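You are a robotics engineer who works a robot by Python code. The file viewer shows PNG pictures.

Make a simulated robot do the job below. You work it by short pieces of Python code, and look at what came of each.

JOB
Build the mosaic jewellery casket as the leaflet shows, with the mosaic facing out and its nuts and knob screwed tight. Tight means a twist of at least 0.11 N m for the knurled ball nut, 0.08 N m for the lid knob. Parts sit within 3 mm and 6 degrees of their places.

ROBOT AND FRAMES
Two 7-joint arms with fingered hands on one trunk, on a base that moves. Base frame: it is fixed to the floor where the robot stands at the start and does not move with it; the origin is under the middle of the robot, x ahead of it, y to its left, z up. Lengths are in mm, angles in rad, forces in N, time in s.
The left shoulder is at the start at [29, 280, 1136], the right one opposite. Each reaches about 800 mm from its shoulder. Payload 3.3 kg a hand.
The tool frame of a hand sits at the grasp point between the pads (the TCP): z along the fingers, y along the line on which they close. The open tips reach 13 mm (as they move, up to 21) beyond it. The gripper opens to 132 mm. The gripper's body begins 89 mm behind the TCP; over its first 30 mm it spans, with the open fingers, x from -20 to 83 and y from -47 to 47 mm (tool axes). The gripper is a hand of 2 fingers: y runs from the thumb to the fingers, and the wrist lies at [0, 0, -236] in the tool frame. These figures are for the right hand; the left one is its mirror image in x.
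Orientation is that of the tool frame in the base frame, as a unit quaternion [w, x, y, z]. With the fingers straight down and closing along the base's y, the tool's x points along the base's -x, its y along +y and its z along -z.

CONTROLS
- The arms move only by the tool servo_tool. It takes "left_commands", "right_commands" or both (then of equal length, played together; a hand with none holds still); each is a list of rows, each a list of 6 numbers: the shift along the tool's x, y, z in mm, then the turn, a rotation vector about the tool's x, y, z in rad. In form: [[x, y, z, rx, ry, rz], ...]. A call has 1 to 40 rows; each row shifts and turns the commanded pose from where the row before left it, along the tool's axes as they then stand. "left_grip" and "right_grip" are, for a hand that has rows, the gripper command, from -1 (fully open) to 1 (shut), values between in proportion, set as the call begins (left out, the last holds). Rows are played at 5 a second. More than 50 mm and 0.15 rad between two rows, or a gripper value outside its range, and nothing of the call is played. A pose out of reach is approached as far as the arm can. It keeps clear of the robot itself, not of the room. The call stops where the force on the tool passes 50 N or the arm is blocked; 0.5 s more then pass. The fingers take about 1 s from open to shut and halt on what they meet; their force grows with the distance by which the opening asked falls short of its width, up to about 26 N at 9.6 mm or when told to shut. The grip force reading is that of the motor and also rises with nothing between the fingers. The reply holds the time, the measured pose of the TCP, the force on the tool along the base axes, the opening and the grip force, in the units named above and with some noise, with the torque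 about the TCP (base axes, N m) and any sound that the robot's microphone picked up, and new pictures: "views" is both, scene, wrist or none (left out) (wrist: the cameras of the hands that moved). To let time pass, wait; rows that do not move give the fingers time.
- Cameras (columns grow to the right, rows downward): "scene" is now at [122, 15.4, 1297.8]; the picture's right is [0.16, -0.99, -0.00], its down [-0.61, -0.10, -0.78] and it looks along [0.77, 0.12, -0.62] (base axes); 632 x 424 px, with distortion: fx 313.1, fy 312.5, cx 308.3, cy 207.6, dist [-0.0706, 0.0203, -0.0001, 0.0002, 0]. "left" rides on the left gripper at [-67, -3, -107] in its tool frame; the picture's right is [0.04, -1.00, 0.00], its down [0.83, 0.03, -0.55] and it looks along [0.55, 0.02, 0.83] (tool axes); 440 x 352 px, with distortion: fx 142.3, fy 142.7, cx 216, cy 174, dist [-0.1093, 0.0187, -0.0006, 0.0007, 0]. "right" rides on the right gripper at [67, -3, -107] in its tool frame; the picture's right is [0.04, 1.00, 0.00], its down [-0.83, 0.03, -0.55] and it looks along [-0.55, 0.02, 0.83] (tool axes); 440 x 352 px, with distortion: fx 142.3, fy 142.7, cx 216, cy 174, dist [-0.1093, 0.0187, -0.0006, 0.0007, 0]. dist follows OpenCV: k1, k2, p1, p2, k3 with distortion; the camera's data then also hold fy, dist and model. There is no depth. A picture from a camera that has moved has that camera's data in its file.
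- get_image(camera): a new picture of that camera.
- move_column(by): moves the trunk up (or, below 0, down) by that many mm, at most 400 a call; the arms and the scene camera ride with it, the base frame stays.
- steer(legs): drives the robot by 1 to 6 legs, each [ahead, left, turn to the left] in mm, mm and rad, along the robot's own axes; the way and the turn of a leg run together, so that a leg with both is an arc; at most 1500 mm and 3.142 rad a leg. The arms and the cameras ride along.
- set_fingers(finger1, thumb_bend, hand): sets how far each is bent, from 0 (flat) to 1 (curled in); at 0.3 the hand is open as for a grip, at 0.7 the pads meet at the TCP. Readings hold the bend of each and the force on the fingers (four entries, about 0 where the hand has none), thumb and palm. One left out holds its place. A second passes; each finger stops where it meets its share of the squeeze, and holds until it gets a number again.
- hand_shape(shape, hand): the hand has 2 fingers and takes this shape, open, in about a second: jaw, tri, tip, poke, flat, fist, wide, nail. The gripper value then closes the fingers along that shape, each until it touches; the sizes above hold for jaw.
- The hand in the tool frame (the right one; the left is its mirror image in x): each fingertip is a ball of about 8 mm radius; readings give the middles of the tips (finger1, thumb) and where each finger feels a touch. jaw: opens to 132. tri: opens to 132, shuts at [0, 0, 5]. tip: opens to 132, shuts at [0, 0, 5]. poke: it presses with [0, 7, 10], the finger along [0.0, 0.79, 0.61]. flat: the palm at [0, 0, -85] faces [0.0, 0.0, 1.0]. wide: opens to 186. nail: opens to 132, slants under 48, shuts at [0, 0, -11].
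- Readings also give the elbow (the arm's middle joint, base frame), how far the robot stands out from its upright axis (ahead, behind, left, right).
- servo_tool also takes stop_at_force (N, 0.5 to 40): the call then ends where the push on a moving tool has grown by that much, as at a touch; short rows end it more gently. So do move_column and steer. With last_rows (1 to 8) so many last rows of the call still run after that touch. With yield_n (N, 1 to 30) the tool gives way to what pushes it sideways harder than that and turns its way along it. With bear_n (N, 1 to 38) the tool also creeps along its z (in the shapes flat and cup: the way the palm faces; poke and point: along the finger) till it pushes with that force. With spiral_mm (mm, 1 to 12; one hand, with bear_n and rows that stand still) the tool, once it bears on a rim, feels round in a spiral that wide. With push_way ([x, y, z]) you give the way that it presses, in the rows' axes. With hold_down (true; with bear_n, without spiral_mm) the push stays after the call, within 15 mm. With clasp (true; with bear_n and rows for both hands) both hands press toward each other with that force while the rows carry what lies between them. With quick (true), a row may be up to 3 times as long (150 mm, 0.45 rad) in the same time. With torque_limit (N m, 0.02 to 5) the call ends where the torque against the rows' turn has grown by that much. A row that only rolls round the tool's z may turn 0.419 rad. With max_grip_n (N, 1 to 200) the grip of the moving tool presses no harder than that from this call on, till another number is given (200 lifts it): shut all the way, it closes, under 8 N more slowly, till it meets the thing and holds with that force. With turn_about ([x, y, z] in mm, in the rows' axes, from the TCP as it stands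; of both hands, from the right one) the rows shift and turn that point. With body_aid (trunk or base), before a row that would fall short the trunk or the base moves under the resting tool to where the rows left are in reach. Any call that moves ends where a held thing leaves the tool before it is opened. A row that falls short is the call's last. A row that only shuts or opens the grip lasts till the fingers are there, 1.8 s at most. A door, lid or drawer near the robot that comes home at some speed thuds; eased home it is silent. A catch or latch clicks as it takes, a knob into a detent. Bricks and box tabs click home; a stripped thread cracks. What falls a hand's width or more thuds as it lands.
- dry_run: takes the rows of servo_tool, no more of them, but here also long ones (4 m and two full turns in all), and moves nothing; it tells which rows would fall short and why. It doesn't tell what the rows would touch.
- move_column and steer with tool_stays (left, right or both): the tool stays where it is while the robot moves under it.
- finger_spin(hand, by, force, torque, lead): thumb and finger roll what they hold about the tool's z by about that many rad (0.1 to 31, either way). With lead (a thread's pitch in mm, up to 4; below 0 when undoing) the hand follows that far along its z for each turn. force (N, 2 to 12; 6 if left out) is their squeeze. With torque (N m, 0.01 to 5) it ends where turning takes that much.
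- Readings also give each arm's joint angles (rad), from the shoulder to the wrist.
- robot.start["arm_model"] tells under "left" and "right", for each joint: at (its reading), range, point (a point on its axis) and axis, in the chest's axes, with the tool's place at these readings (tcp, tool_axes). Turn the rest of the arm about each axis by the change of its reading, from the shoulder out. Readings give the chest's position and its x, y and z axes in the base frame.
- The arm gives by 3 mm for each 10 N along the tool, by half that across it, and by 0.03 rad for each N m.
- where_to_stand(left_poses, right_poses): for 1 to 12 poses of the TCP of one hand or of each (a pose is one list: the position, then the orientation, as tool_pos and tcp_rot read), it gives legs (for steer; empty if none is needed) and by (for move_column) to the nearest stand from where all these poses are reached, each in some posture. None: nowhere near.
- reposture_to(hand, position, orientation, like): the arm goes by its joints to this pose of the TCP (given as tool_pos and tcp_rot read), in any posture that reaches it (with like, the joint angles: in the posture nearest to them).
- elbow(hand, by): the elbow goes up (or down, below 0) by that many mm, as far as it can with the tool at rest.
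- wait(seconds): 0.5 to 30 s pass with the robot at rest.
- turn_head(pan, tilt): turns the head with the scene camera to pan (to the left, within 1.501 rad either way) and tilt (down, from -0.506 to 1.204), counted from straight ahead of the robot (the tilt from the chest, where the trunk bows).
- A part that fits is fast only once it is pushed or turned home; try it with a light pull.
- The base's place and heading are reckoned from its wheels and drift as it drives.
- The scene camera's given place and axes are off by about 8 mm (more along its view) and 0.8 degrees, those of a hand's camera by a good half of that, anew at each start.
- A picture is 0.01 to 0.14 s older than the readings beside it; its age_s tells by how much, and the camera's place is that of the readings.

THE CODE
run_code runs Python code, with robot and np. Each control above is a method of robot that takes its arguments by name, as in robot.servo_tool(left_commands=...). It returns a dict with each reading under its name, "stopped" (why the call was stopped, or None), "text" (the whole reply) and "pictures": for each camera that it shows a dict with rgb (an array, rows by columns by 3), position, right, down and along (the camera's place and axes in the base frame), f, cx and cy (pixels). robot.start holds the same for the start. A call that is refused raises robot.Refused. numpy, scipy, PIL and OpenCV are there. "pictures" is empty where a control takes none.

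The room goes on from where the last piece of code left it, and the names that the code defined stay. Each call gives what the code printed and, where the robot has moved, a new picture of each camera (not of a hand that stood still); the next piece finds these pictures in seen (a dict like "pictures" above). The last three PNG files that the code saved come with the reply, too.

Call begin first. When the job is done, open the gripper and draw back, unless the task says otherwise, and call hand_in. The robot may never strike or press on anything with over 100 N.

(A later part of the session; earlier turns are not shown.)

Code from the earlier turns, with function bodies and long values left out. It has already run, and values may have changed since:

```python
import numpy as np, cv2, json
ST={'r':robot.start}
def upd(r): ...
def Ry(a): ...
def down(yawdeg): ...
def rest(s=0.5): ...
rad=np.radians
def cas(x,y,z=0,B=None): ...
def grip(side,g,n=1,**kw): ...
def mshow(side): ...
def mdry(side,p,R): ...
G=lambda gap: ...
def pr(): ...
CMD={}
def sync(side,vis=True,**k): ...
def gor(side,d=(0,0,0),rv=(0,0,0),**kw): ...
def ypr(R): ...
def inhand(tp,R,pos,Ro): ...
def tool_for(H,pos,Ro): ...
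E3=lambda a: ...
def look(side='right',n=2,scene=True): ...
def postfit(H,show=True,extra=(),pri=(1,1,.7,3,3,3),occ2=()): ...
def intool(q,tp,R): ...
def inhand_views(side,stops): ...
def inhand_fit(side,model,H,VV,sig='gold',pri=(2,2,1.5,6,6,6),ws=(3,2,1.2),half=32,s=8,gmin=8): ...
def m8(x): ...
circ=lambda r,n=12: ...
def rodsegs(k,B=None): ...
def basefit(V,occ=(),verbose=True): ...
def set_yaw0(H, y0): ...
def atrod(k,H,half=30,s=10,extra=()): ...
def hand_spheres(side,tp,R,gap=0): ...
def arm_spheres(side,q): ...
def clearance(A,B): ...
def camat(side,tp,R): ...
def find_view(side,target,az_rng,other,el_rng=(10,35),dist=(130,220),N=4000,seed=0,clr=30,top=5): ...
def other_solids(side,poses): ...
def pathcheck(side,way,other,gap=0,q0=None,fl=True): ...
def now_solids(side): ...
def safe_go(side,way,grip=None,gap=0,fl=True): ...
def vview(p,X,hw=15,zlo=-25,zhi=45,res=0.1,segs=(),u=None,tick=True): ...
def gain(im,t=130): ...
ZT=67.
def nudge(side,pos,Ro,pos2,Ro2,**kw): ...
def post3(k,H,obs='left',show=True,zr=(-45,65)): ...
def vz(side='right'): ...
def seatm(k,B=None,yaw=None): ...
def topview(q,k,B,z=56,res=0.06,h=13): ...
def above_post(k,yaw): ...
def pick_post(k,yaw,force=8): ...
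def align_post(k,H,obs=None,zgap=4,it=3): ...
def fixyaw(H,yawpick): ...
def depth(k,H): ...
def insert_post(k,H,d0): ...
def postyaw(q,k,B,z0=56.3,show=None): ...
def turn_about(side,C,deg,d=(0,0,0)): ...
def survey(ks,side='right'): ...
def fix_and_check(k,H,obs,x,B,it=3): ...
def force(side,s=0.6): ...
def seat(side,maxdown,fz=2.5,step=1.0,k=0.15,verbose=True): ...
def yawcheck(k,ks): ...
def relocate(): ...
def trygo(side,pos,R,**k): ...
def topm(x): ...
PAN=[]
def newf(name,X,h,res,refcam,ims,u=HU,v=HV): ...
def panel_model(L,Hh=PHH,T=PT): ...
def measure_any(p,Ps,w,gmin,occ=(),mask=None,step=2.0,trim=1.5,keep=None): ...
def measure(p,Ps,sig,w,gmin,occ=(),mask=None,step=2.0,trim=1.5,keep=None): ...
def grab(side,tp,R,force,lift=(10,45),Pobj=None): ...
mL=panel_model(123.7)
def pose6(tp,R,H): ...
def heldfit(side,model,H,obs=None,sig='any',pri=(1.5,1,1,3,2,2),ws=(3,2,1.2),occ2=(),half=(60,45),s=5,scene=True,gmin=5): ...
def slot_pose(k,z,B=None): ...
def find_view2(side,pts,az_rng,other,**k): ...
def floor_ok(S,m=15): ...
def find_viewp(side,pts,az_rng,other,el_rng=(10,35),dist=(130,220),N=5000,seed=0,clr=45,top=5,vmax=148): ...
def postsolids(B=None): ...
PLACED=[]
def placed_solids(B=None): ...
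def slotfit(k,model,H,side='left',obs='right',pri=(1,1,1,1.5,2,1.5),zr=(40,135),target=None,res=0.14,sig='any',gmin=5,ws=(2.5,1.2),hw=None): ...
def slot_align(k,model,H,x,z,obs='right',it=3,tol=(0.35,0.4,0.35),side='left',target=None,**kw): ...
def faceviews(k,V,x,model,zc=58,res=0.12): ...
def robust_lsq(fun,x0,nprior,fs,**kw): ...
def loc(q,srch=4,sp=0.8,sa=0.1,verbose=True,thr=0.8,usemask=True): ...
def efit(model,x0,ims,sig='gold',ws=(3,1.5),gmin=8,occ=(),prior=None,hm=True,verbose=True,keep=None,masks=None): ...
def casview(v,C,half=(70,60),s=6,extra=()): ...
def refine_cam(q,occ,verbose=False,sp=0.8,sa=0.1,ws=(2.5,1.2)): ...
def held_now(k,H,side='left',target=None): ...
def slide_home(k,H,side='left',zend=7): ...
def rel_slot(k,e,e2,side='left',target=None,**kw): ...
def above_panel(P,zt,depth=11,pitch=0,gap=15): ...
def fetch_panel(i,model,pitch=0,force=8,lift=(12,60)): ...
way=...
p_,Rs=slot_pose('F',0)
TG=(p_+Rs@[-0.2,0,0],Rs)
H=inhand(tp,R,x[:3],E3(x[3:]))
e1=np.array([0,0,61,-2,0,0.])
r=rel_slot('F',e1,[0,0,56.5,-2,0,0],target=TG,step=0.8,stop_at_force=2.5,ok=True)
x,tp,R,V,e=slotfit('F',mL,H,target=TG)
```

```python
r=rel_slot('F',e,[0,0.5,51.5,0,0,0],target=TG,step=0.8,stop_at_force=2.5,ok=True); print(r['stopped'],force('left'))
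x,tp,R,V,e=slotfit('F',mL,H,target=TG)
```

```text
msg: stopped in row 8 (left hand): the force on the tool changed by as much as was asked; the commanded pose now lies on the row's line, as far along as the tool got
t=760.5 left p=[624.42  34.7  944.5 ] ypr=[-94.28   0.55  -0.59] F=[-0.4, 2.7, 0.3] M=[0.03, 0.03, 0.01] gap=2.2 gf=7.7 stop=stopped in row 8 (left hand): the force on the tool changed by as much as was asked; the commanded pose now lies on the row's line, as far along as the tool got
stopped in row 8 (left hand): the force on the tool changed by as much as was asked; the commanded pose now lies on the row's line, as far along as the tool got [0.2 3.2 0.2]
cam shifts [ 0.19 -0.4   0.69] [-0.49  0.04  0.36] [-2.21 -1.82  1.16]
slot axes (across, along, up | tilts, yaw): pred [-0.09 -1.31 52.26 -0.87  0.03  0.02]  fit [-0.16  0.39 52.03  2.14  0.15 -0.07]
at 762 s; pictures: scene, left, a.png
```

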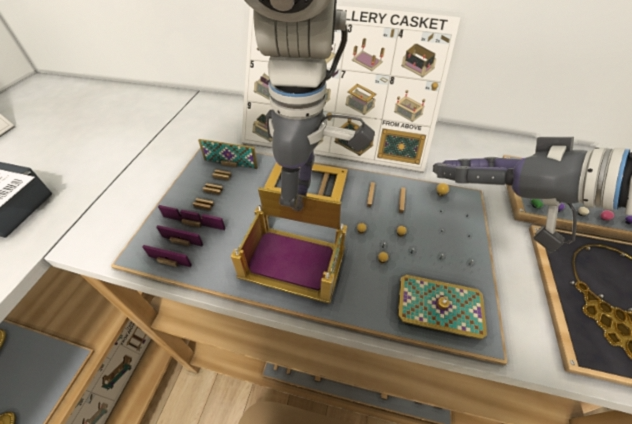

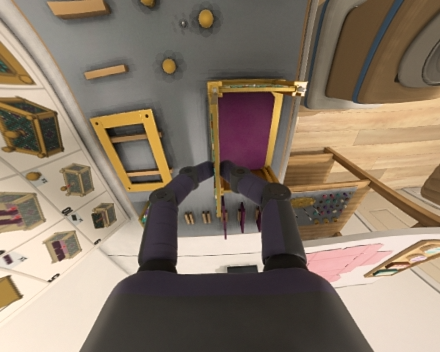

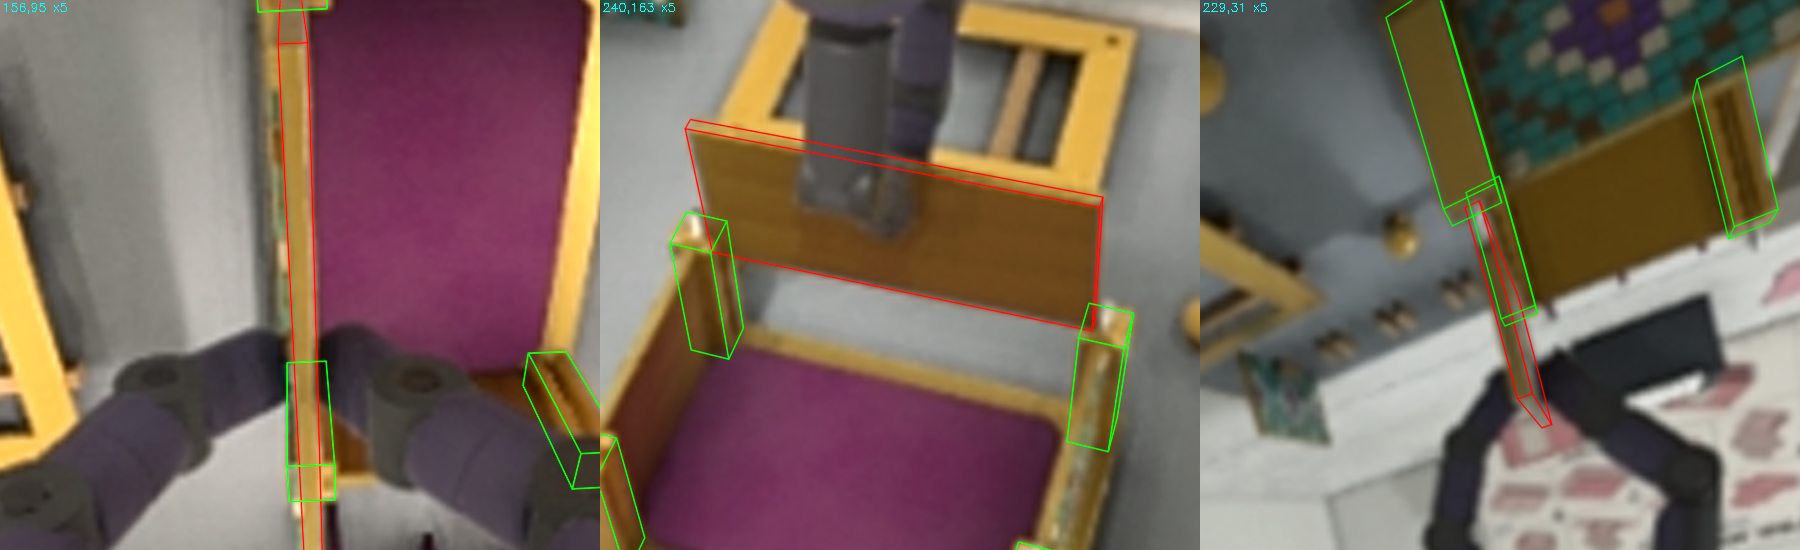

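```python
faceviews('F',V,x,mL)
r=rest(1.0); print(r['left_force'],r['left_moment'])
CMD['left']=vz('left')
gor('left',[0,0.5,0]); r=rest(1.0); print(r['left_force'],r['left_moment'])
```

```text
[0.4, 2.1, 1.0] [0.02, -0.01, -0.04]
[0.7, 1.8, 1.1] [-0.02, -0.03, 0.01]
at 764 s; pictures: scene, b.png
```

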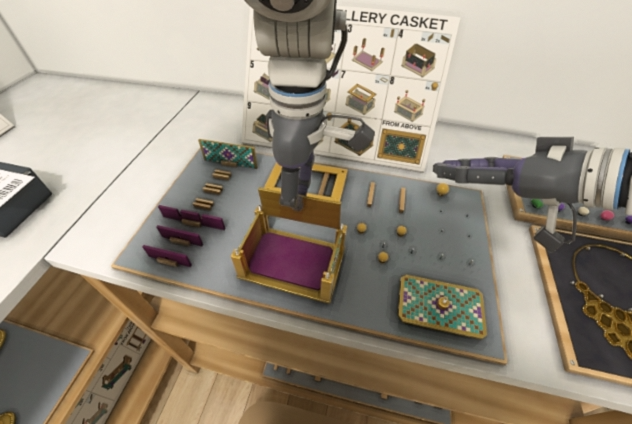

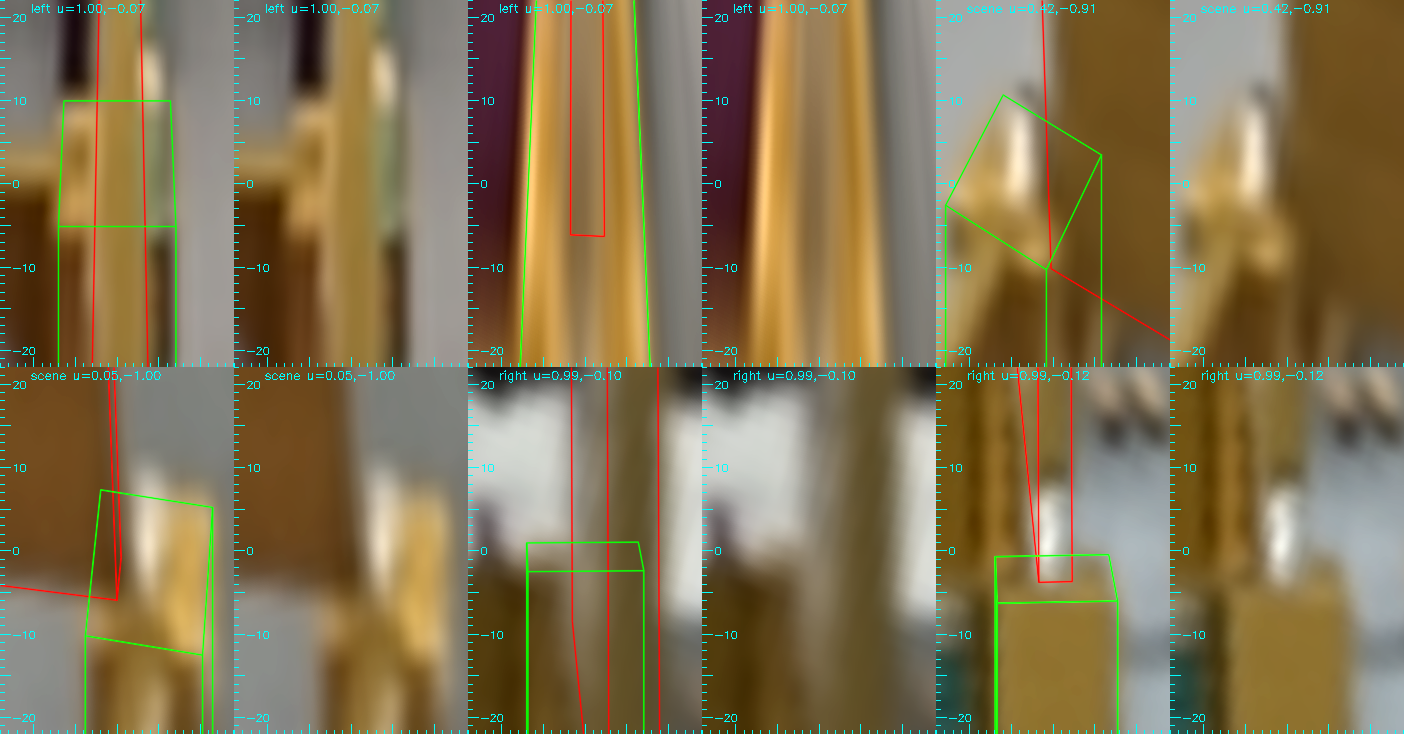

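```python
gor('left',[0,0.3,2.0],step=1); r=rest(1.0); print(r['left_force'],r['left_moment'])
H=inhand(tp,R,x[:3],E3(x[3:]))
x,tp,R,V,e=slotfit('F',mL,H,target=TG)
faceviews('F',V,x,mL)
```

```text
[-0.4, 0.4, 0.1] [0.01, -0.01, 0.01]
cam shifts [ 0.17 -0.3   0.88] [-0.49  0.07  0.47] [-1.98 -2.02  1.26]
slot axes (across, along, up | tilts, yaw): pred [-0.19  0.03 52.4   2.16  0.16 -0.1 ]  fit [-0.27 -0.54 52.11  0.85  0.24 -0.16]
at 767 s; pictures: scene, a.png, b.png
```

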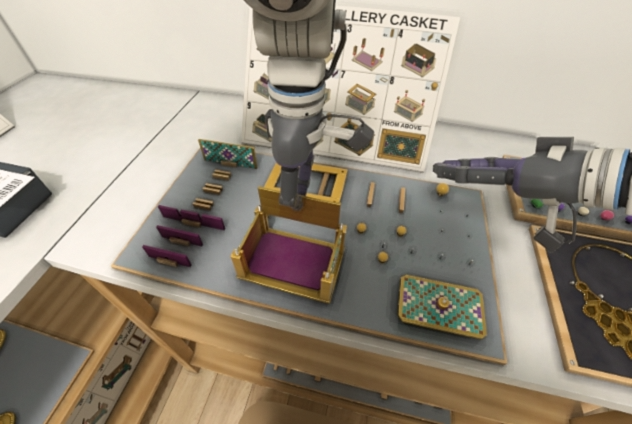

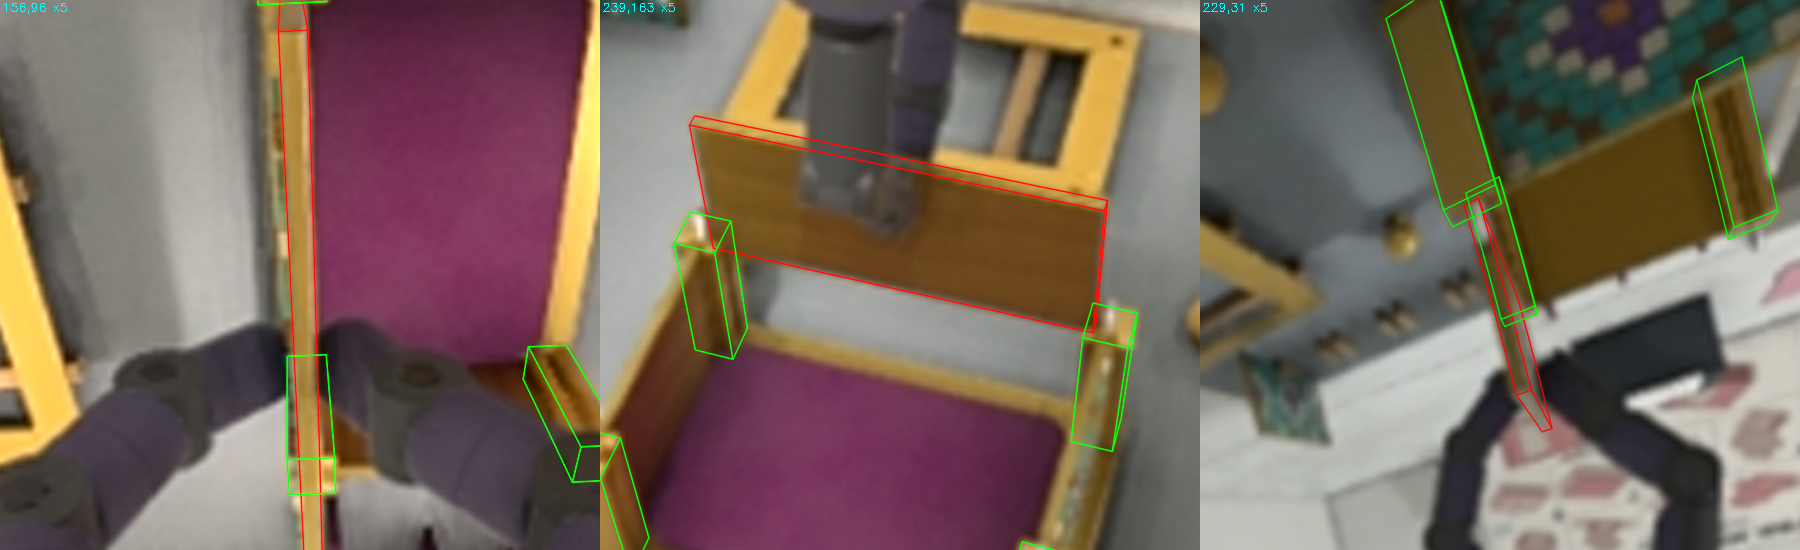

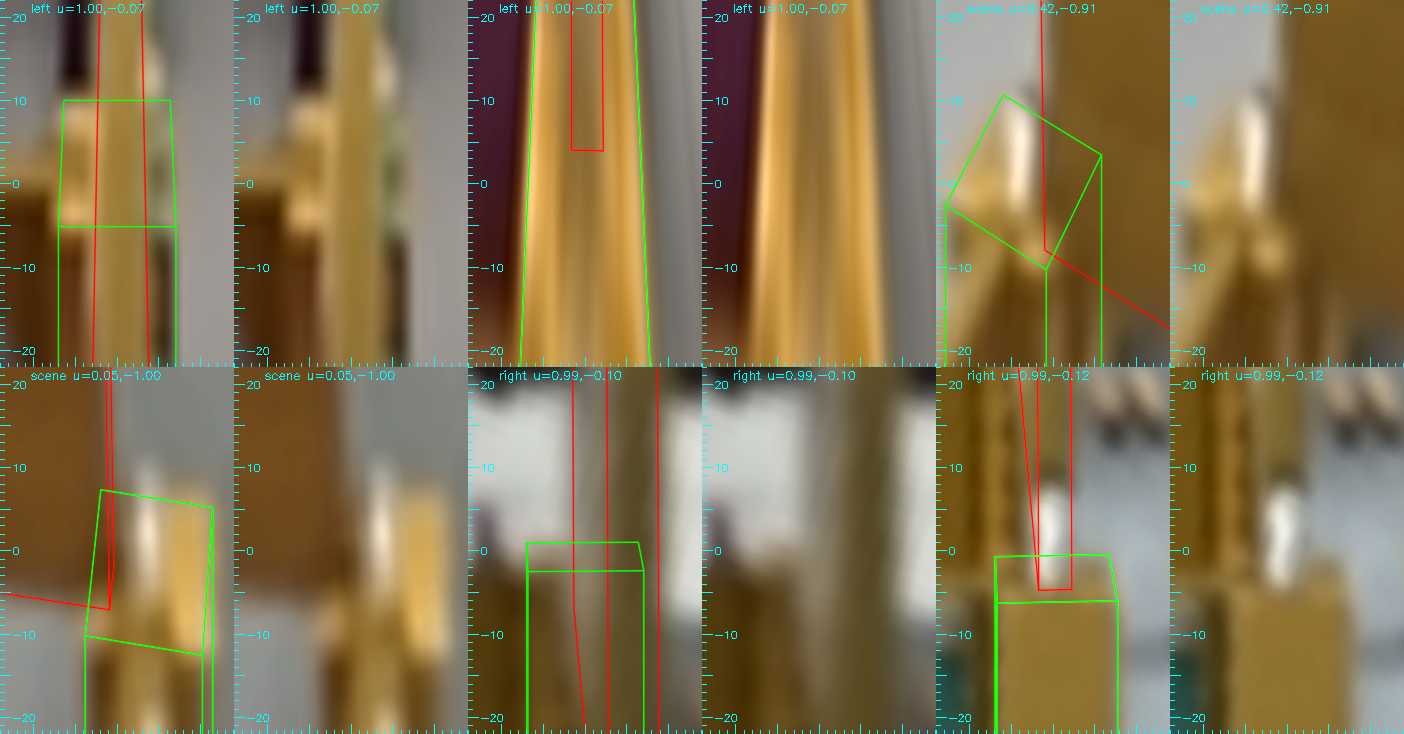

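```python
H=inhand(tp,R,x[:3],E3(x[3:]))
r=rel_slot('F',e,[-0.1,-0.2,42,0.1,0.1,-0.1],target=TG,step=1.2,stop_at_force=2.5,ok=True); print(r['stopped'],force('left'))
x,tp,R,V,e=slotfit('F',mL,H,target=TG)
```

```text
None [ 0.4 -0.2 -1.9]
cam shifts [ 0.36 -0.25  0.58] [-0.47  0.09  0.47] [-1.93 -2.04  1.21]
slot axes (across, along, up | tilts, yaw): pred [-0.01 -0.15 43.62  0.29  0.03 -0.18]  fit [ 0.11 -0.16 43.9   0.73 -0.1  -0.18]
at 770 s; pictures: scene, left, a.png
```

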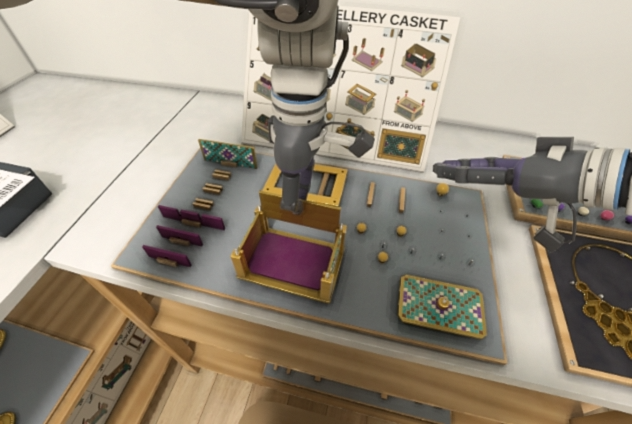

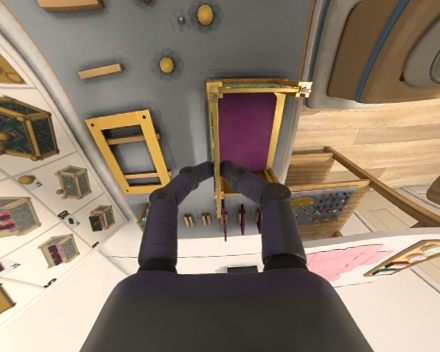

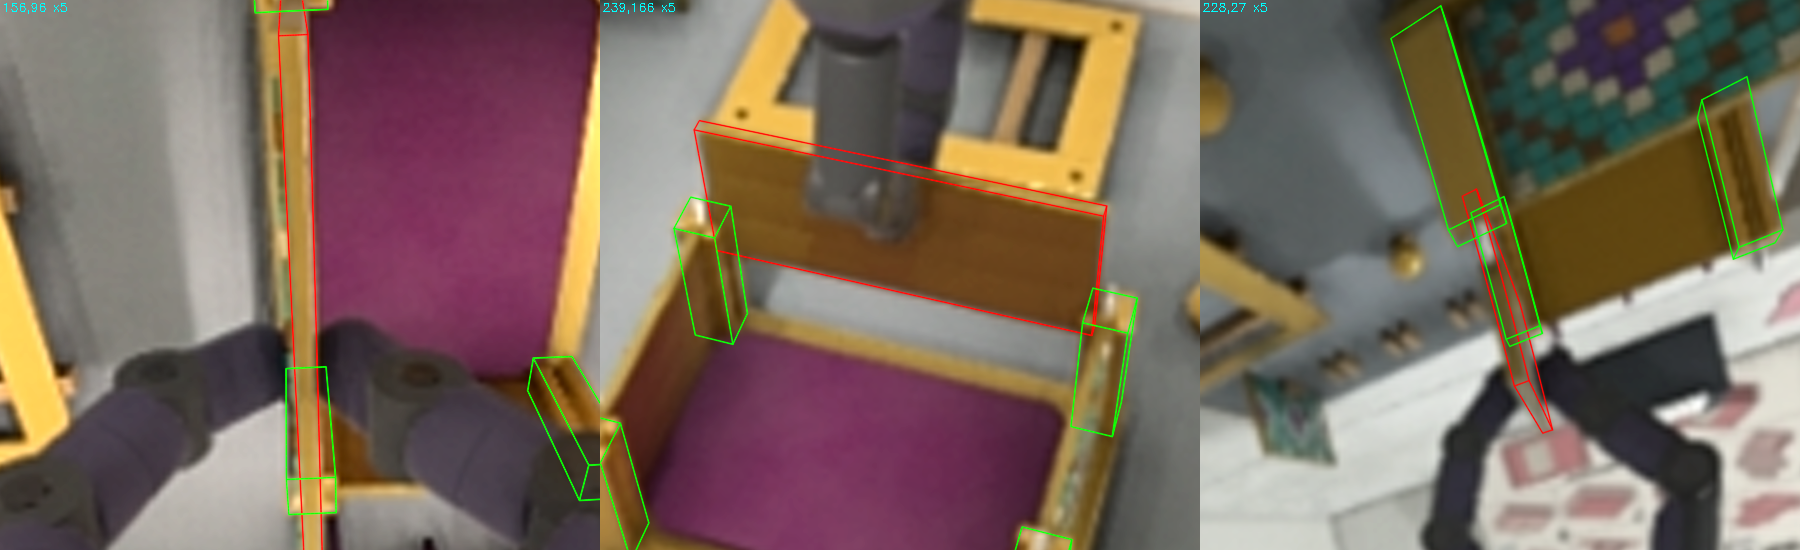

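```python
e=slide_home('F',H); print(e); mshow('left')
x,tp,R,V,e=slotfit('F',mL,H,target=TG)
```

```text
now [-0.74  0.04 44.25  0.28  0.08 -0.2 ] [0.4, -0.4, -1.4]
  now [ 0.06  1.08 21.01  0.32  0.17 -0.22] [0.0, 0.7, -1.1]
  now [-0.14  0.94  8.81  0.24  0.1  -0.35] [1.0, -0.1, -0.7]
  now [-0.22  0.2   7.13  0.4   0.08 -0.35] [0.5, 0.4, -1.3]
seat: went 7.0 F [-0.7  0.1  2.3] gap 1.8
  now [-0.13  0.54  0.7   0.32  0.13 -0.18] [-1.6, 0.7, 1.8]
[-0.13  0.54  0.7   0.32  0.13 -0.18]
t=785.4 left p=[623.22  34.4  892.6 ] ypr=[-94.28   1.11  -0.69] F=[-1.6, 0.7, 1.8] M=[-0.03, -0.02, 0.02] gap=1.8 gf=7.9 stop=None
cam shifts [ 0.1  -0.39  0.39] [-0.29  0.17  0.32] [-1.94 -1.98  1.38]
slot axes (across, along, up | tilts, yaw): pred [ 0.24  0.07  0.34  0.3   0.13 -0.15]  fit [-2.22  0.08  0.9   0.2   2.78  0.06]
at 786 s; pictures: scene, left, a.png
```

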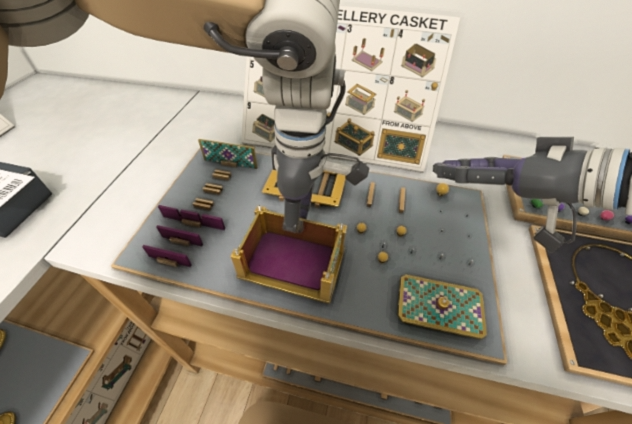

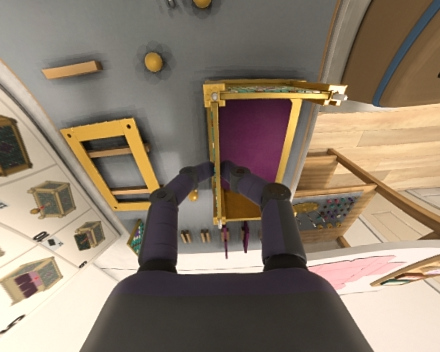

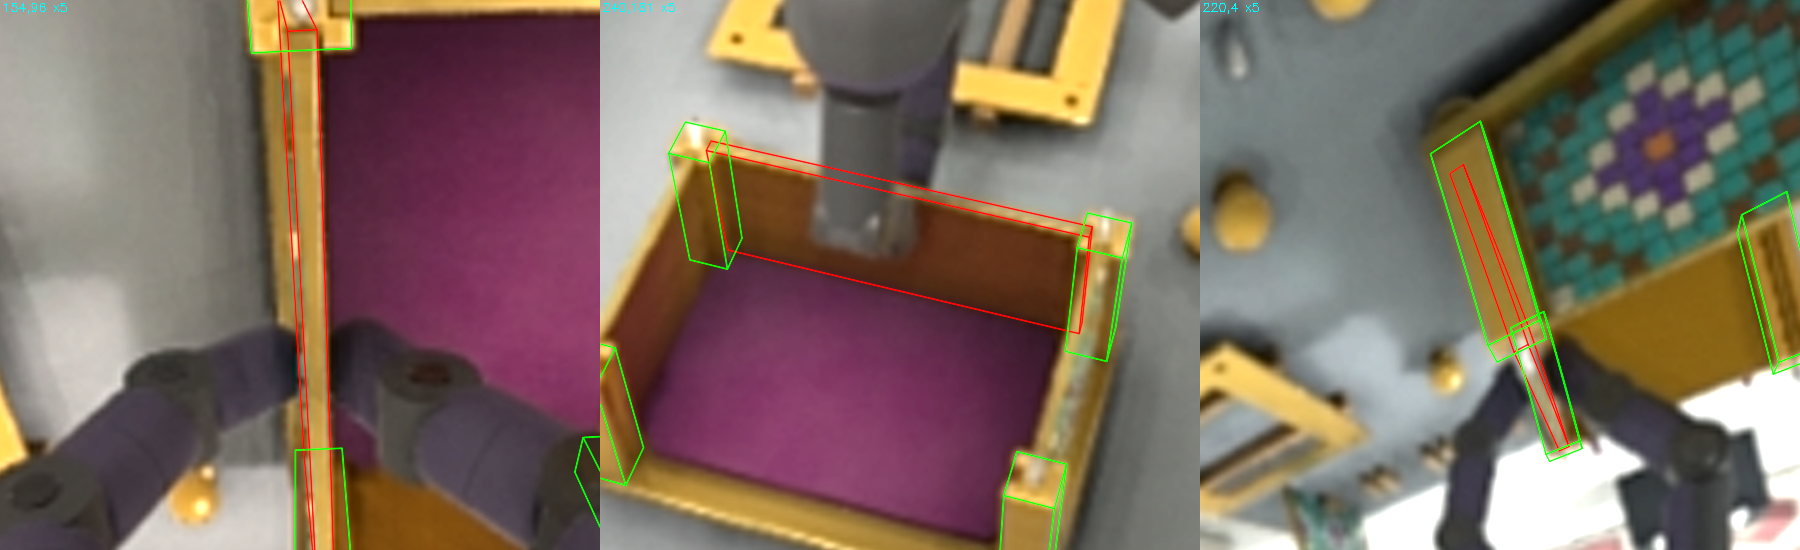

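```python
gor('left',[-0.2,0,0.7]); grip('left',G(18)); rest(); gor('left',[0,0,75],step=10); PLACED.append('F')
for p,R_ in [(np.array([635,60,978.]),down(220)),(np.array([650,110,978.]),down(176)),(np.array([670,170,978.]),down(130)),(np.array([720,225,965.]),down(88))]:
    trygo('left',p,R_,step=25,astep=0.12)
print(ST['r']['left_joint angles'])
upd(robot.turn_head(pan=0.45,tilt=0.7))
P=PAN[3]; 
for pitch in (6,8,10):
    R_=Ry(rad(-pitch))@down(90+P[2]); C=np.array([P[0],P[1],886.2-11]); tp_=C-R_@[0,0,5]
    print(pitch,[mdry('left',tp_+d,R_) for d in ([0,0,0],[0,0,30],[0,0,70],[-25,0,60])])
```

```text
[2.234, 0.286, -2.449, 1.154, -1.19, 0.805, -0.81]
6 ['every row is in reach', 'every row is in reach', 'left hand would fall short: row 2 (row 2: joint 3 at its end (1 is at the shoulder); short by 14.0 mm and 0.017 rad; another posture of the arm reaches the last pose; with body_aid the robot looks for a place from which the rows are in reach)', 'every row is in reach']
8 ['every row is in reach', 'every row is in reach', 'every row is in reach', 'every row is in reach']
10 ['every row is in reach', 'every row is in reach', 'every row is in reach', 'every row is in reach']
at 798 s; pictures: scene, left
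```

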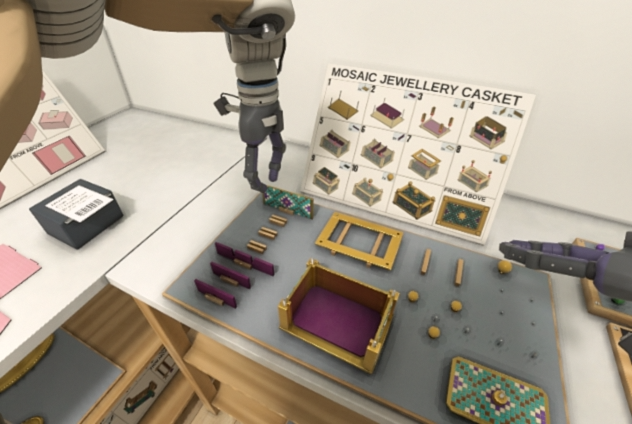

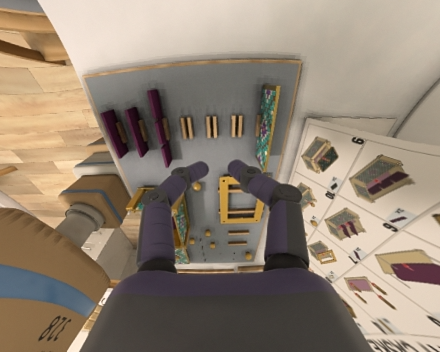

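```python
H=fetch_panel(3,mL,pitch=9,force=8,lift=(12,50))
x,tp,R,V=heldfit('left',mL,H)
```

```text
fine left err [ 1.41 -0.13  0.34] [-0.02 -0.05 -0.02] it 4
fit [796.91 228.65  -2.11] sd [0.08 0.37 0.14] n 89 med 0.15
every row is in reach every row is in reach
fine left err [0.86 2.01 0.23] [0.05 0.08 0.47] it 2
t=812.4 left p=[795.34 229.56 880.1 ] ypr=[88.33 -0.21 -8.84] F=[-0.1, 0.2, -0.6] M=[-0.02, 0.05, -0.02] gap=1.9 gf=7.8 stop=None
jaw 1.9 [[0.0, 7.5, 5.2], [0.2, -8.8, 3.5]] [0.7, 0.69] 7.8 [7.6, 0.0, 0.1, 0.0, 6.9, 0.0]
t=817.0 left p=[796.54 229.56 942.9 ] ypr=[88.33 -0.21 -8.84] F=[0.0, -0.3, -1.4] M=[0.02, 0.01, -0.02] gap=2.5 gf=8.3 stop=None
jaw 2.5 [[0.0, 7.5, 5.2], [0.2, -8.8, 3.5]] [0.7, 0.69] 8.3 [7.4, 0.0, 0.1, 0.1, 7.1, 0.0]
fit [-1.38 -1.11  0.58 -0.06  0.91  0.2 ] sd [0.27 0.58 0.58 0.79 0.3  0.18] n 115 med 0.14
pred [797.57 227.65 893.36   0.05  -0.04  -2.04] 
 fit [796.15 226.6  893.94  -0.02   0.87  -1.85]
at 817 s; pictures: scene, left, a.png
```

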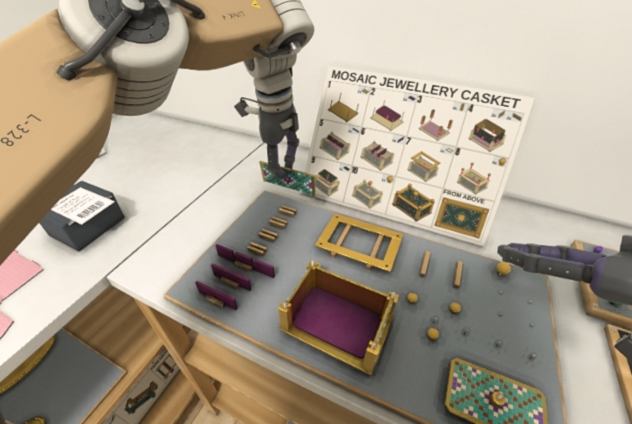

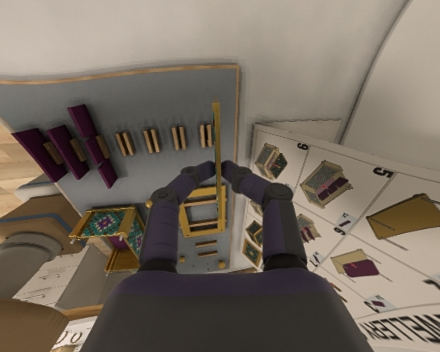

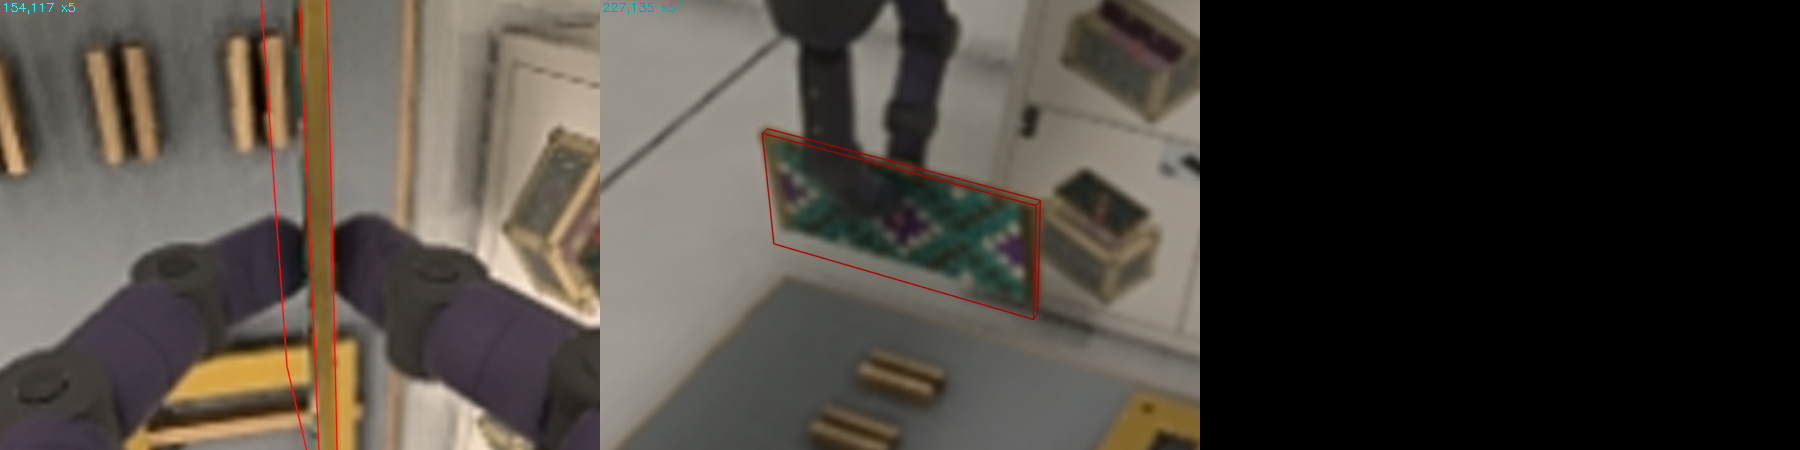

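```python
C=tp+R@[0,0,5]; dR=Ry(rad(-8.5)); pos=C+dR@(x[:3]-C); Ro=dR@E3(x[3:])
H=inhand(tp,R,pos,Ro)
x,tp,R,V=heldfit('left',mL,H); H=inhand(tp,R,x[:3],E3(x[3:])); print(H)
tpN,RN=tool_for(H,*slot_pose('N',ZT+14)); print(tpN,ypr(RN))
```

```text
fit [ 3.2   2.03  0.93  0.49 -1.59 -0.05] sd [0.67 0.55 0.62 0.72 0.68 0.1 ] n 170 med 0.18
pred [802.7  226.5  894.14   0.26  -7.62  -1.87] 
 fit [805.81 228.42 895.49   0.75  -9.22  -1.92]
(array([ 1.22, -1.02, 48.38]), array([[ 0.01, -1.  ,  0.  ],
       [-1.  , -0.01,  0.  ],
       [-0.  , -0.  , -1.  ]]))
[537.47  41.81 973.14] [86.1   0.28  0.27]
at 818 s; pictures: scene, a.png
```

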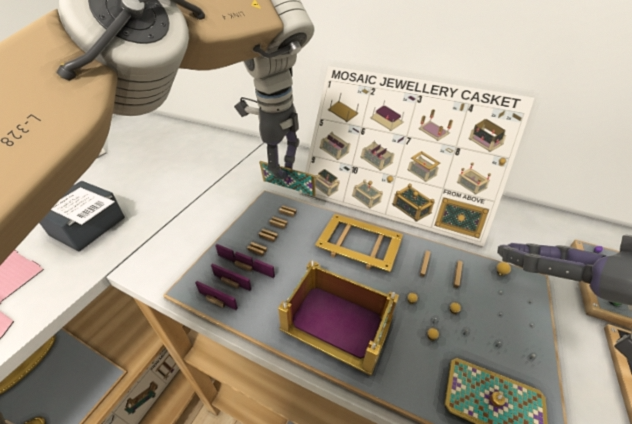

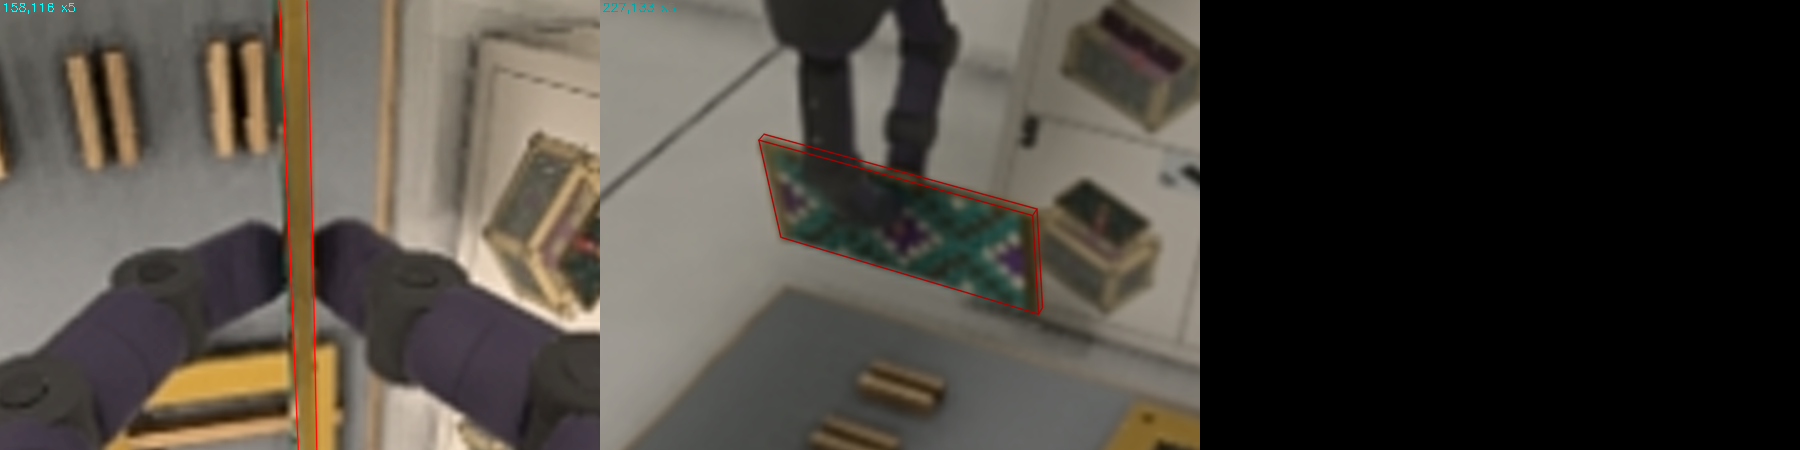

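```python
trygo('left',[760,228,965],CMD['left'][1],step=10)
trygo('left',[690,215,980],RN,step=20)
p,R_=CMD['right']; d=cas(-43,0,0)-cas(43,0,0)
print(mdry('right',p+d,R_))
safe_go('right',[(p+d,R_)])
way=[(np.array([600,120,982.]),RN),(tpN+[0,0,2],RN)]
print(pathcheck('left',way,now_solids('right'),fl=False))
for p,R_ in way: trygo('left',p,R_,step=20)
upd(robot.turn_head(pan=0.25,tilt=0.9))
x,tp,R,V,e=slotfit('N',mL,H)
```

```text
every row is in reach
path clearance 316 floor ok True ik err 0.3
path clearance 151 floor ok True ik err 0.0
True
cam shifts [ 0.04 -0.13  0.42] [-0.19  0.12  0.11] [-1.32 -0.28 -0.13]
slot axes (across, along, up | tilts, yaw): pred [ 3.64  0.29 84.64 -0.03  0.    0.58]  fit [ 2.81  0.39 83.07  0.17  1.42  0.71]
at 828 s; pictures: scene, right, left, a.png
```

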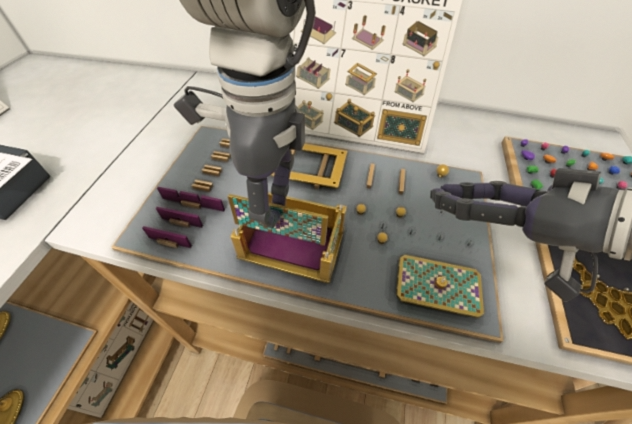

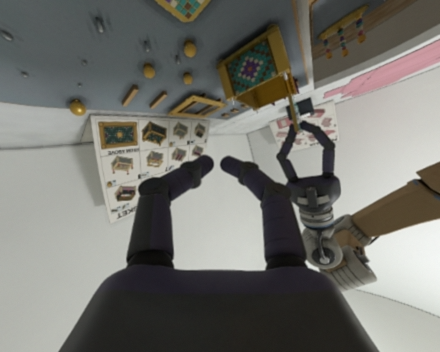

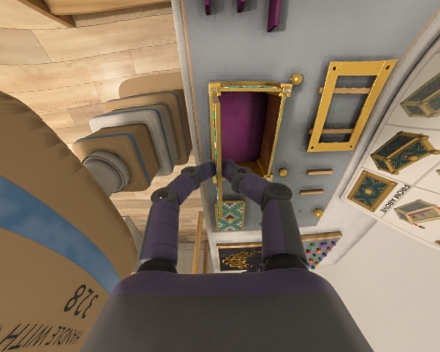

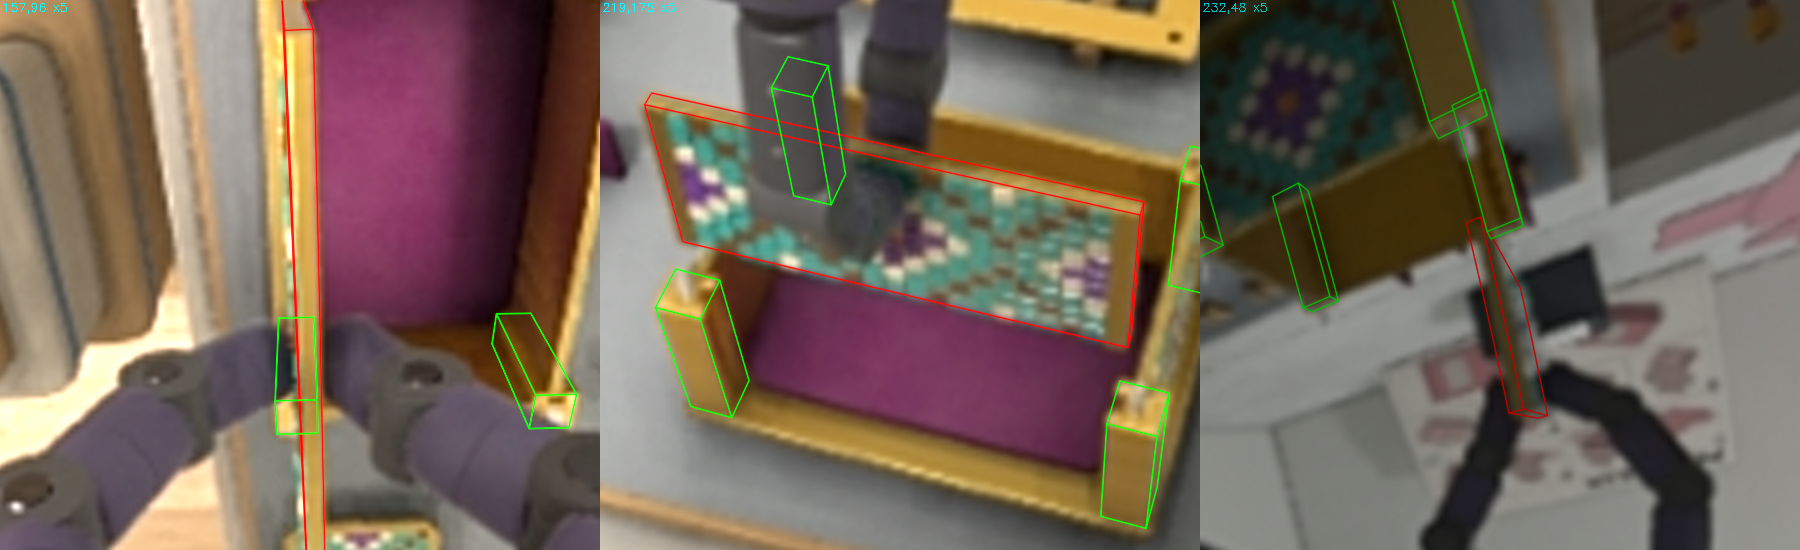

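```python
H=inhand(tp,R,x[:3],E3(x[3:]))
p_,Rs=slot_pose('N',0); TG=(p_+Rs@[-0.2,0,0],Rs)
x,tp,R,V,e=slot_align('N',mL,H,x,73,it=1,target=TG)
x,tp,R,V,e=slot_align('N',mL,H,x,62,it=3,target=TG)
faceviews('N',V,x,mL)
```

```text
cam shifts [ 0.17 -0.07  0.71] [-0.25  0.16  0.17] [-1.16 -0.38  0.64]
slot axes (across, along, up | tilts, yaw): pred [ 0.12 -0.62 73.02 -0.29  0.02 -0.28]  fit [-0.32 -0.37 73.34  0.21  0.59 -0.23]
cam shifts [ 0.24 -0.16  0.52] [-0.19  0.14  0.01] [-1.04 -0.49 -0.06]
slot axes (across, along, up | tilts, yaw): pred [ 1.07 -0.78 62.24 -0.47 -0.38  0.16]  fit [ 0.88 -0.52 62.76 -0.03 -0.33  0.33]
cam shifts [ 0.14 -0.19  0.54] [-0.17  0.14  0.01] [-1.08 -0.62 -0.43]
slot axes (across, along, up | tilts, yaw): pred [ 0.89 -0.04 61.58 -0.45 -0.39  0.16]  fit [ 0.59  0.2  62.2  -0.26 -0.28  0.31]
cam shifts [ 0.05 -0.12  0.78] [-0.18  0.11 -0.02] [-1.01 -0.66  0.71]
slot axes (across, along, up | tilts, yaw): pred [-0.29  0.03 60.65  0.06 -0.23 -0.34]  fit [-0.44  0.24 61.7   0.09 -0.31 -0.22]
at 833 s; pictures: scene, left, a.png, b.png
```

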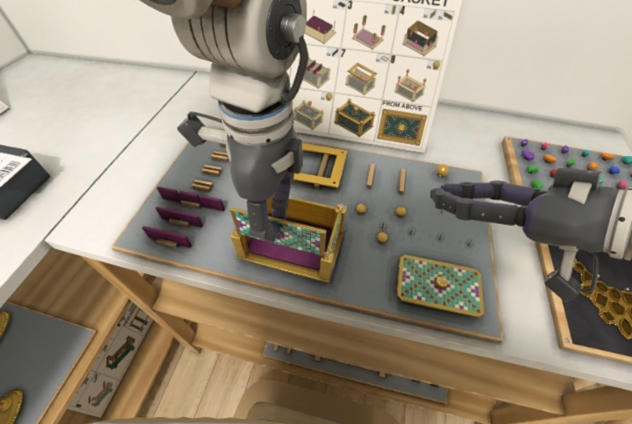

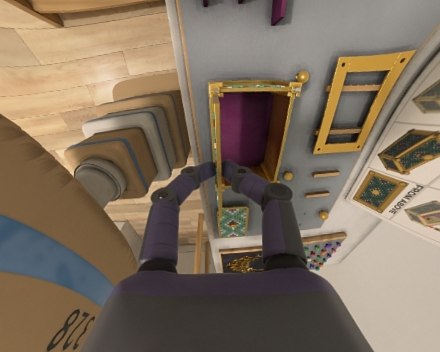

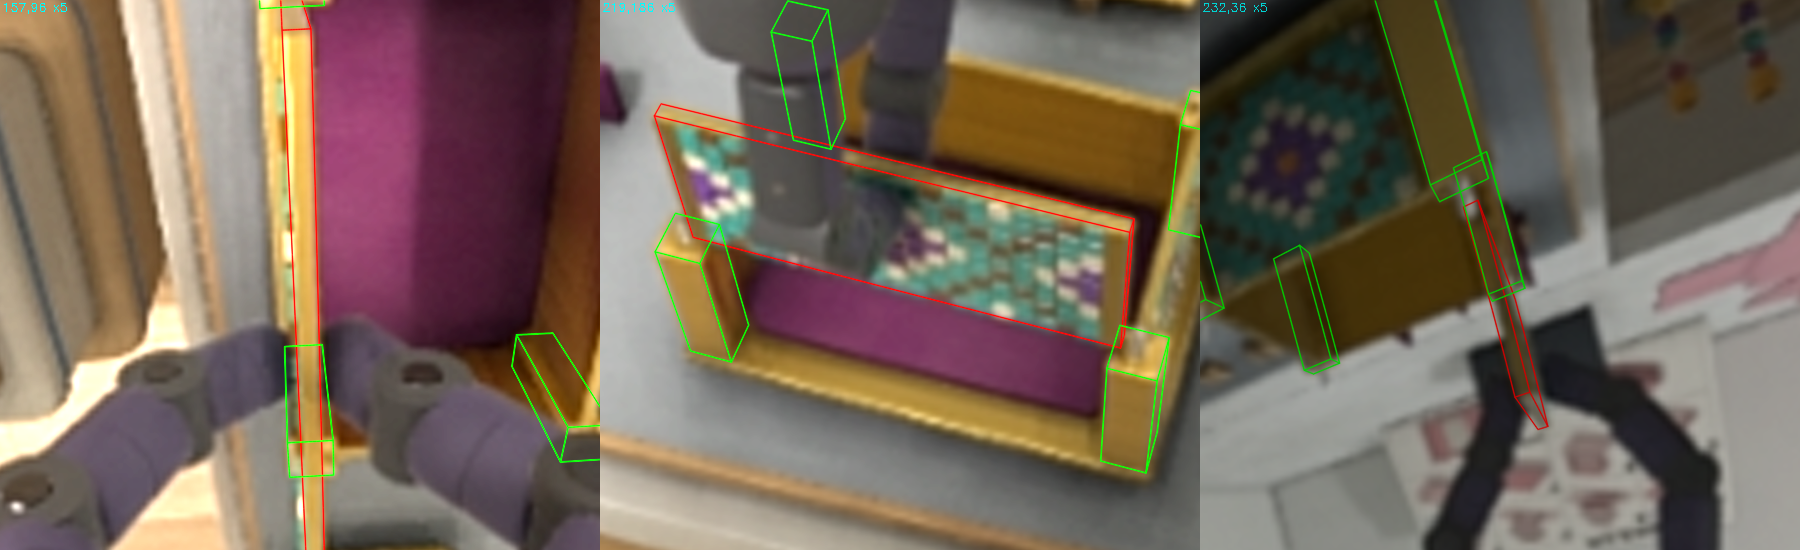

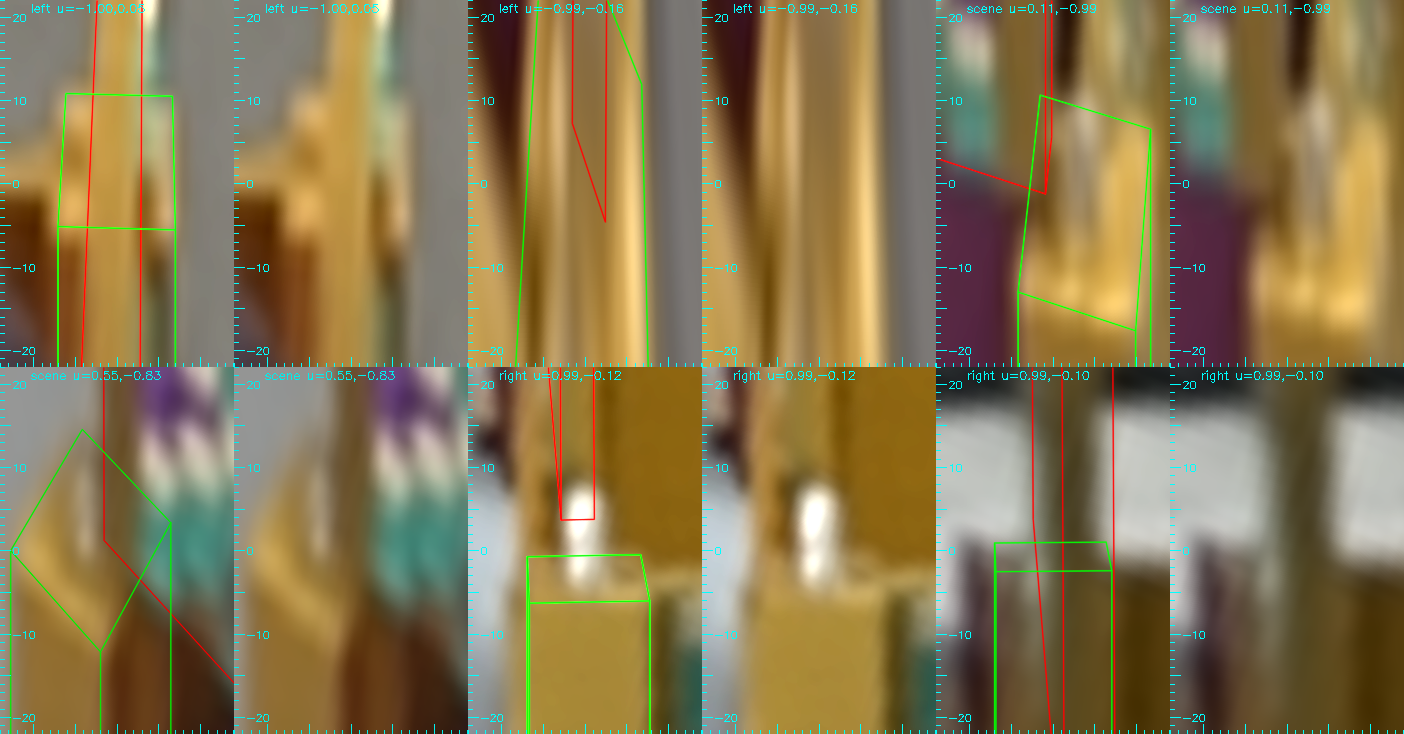

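```python
H=inhand(tp,R,x[:3],E3(x[3:]))
rel_slot('N',e,[0.05,0.6,60.5,2,0,0],target=TG,step=2,astep=0.02)
x,tp,R,V,e=slotfit('N',mL,H,target=TG)
r=rel_slot('N',e,[0.0,0.5,56.0,2,0,0],target=TG,step=0.8,stop_at_force=2.5,ok=True); print(r['stopped'],force('left'))
x,tp,R,V,e=slotfit('N',mL,H,target=TG)
faceviews('N',V,x,mL)
```

```text
cam shifts [0.25 0.03 0.74] [-0.15  0.16 -0.05] [-1.04 -0.6  -0.25]
slot axes (across, along, up | tilts, yaw): pred [-0.82  0.99 60.94  1.92  0.34 -0.27]  fit [-0.51  1.   60.83  1.61  0.03 -0.33]
None [-0.3 -0.4 -1.3]
cam shifts [0.24 0.01 0.52] [-0.16  0.11  0.02] [-1.   -0.66  0.54]
slot axes (across, along, up | tilts, yaw): pred [ 0.45  0.93 55.91  2.19 -0.02  0.3 ]  fit [ 0.68  1.07 55.71  2.04 -0.31  0.34]
at 837 s; pictures: scene, left, a.png, b.png
```

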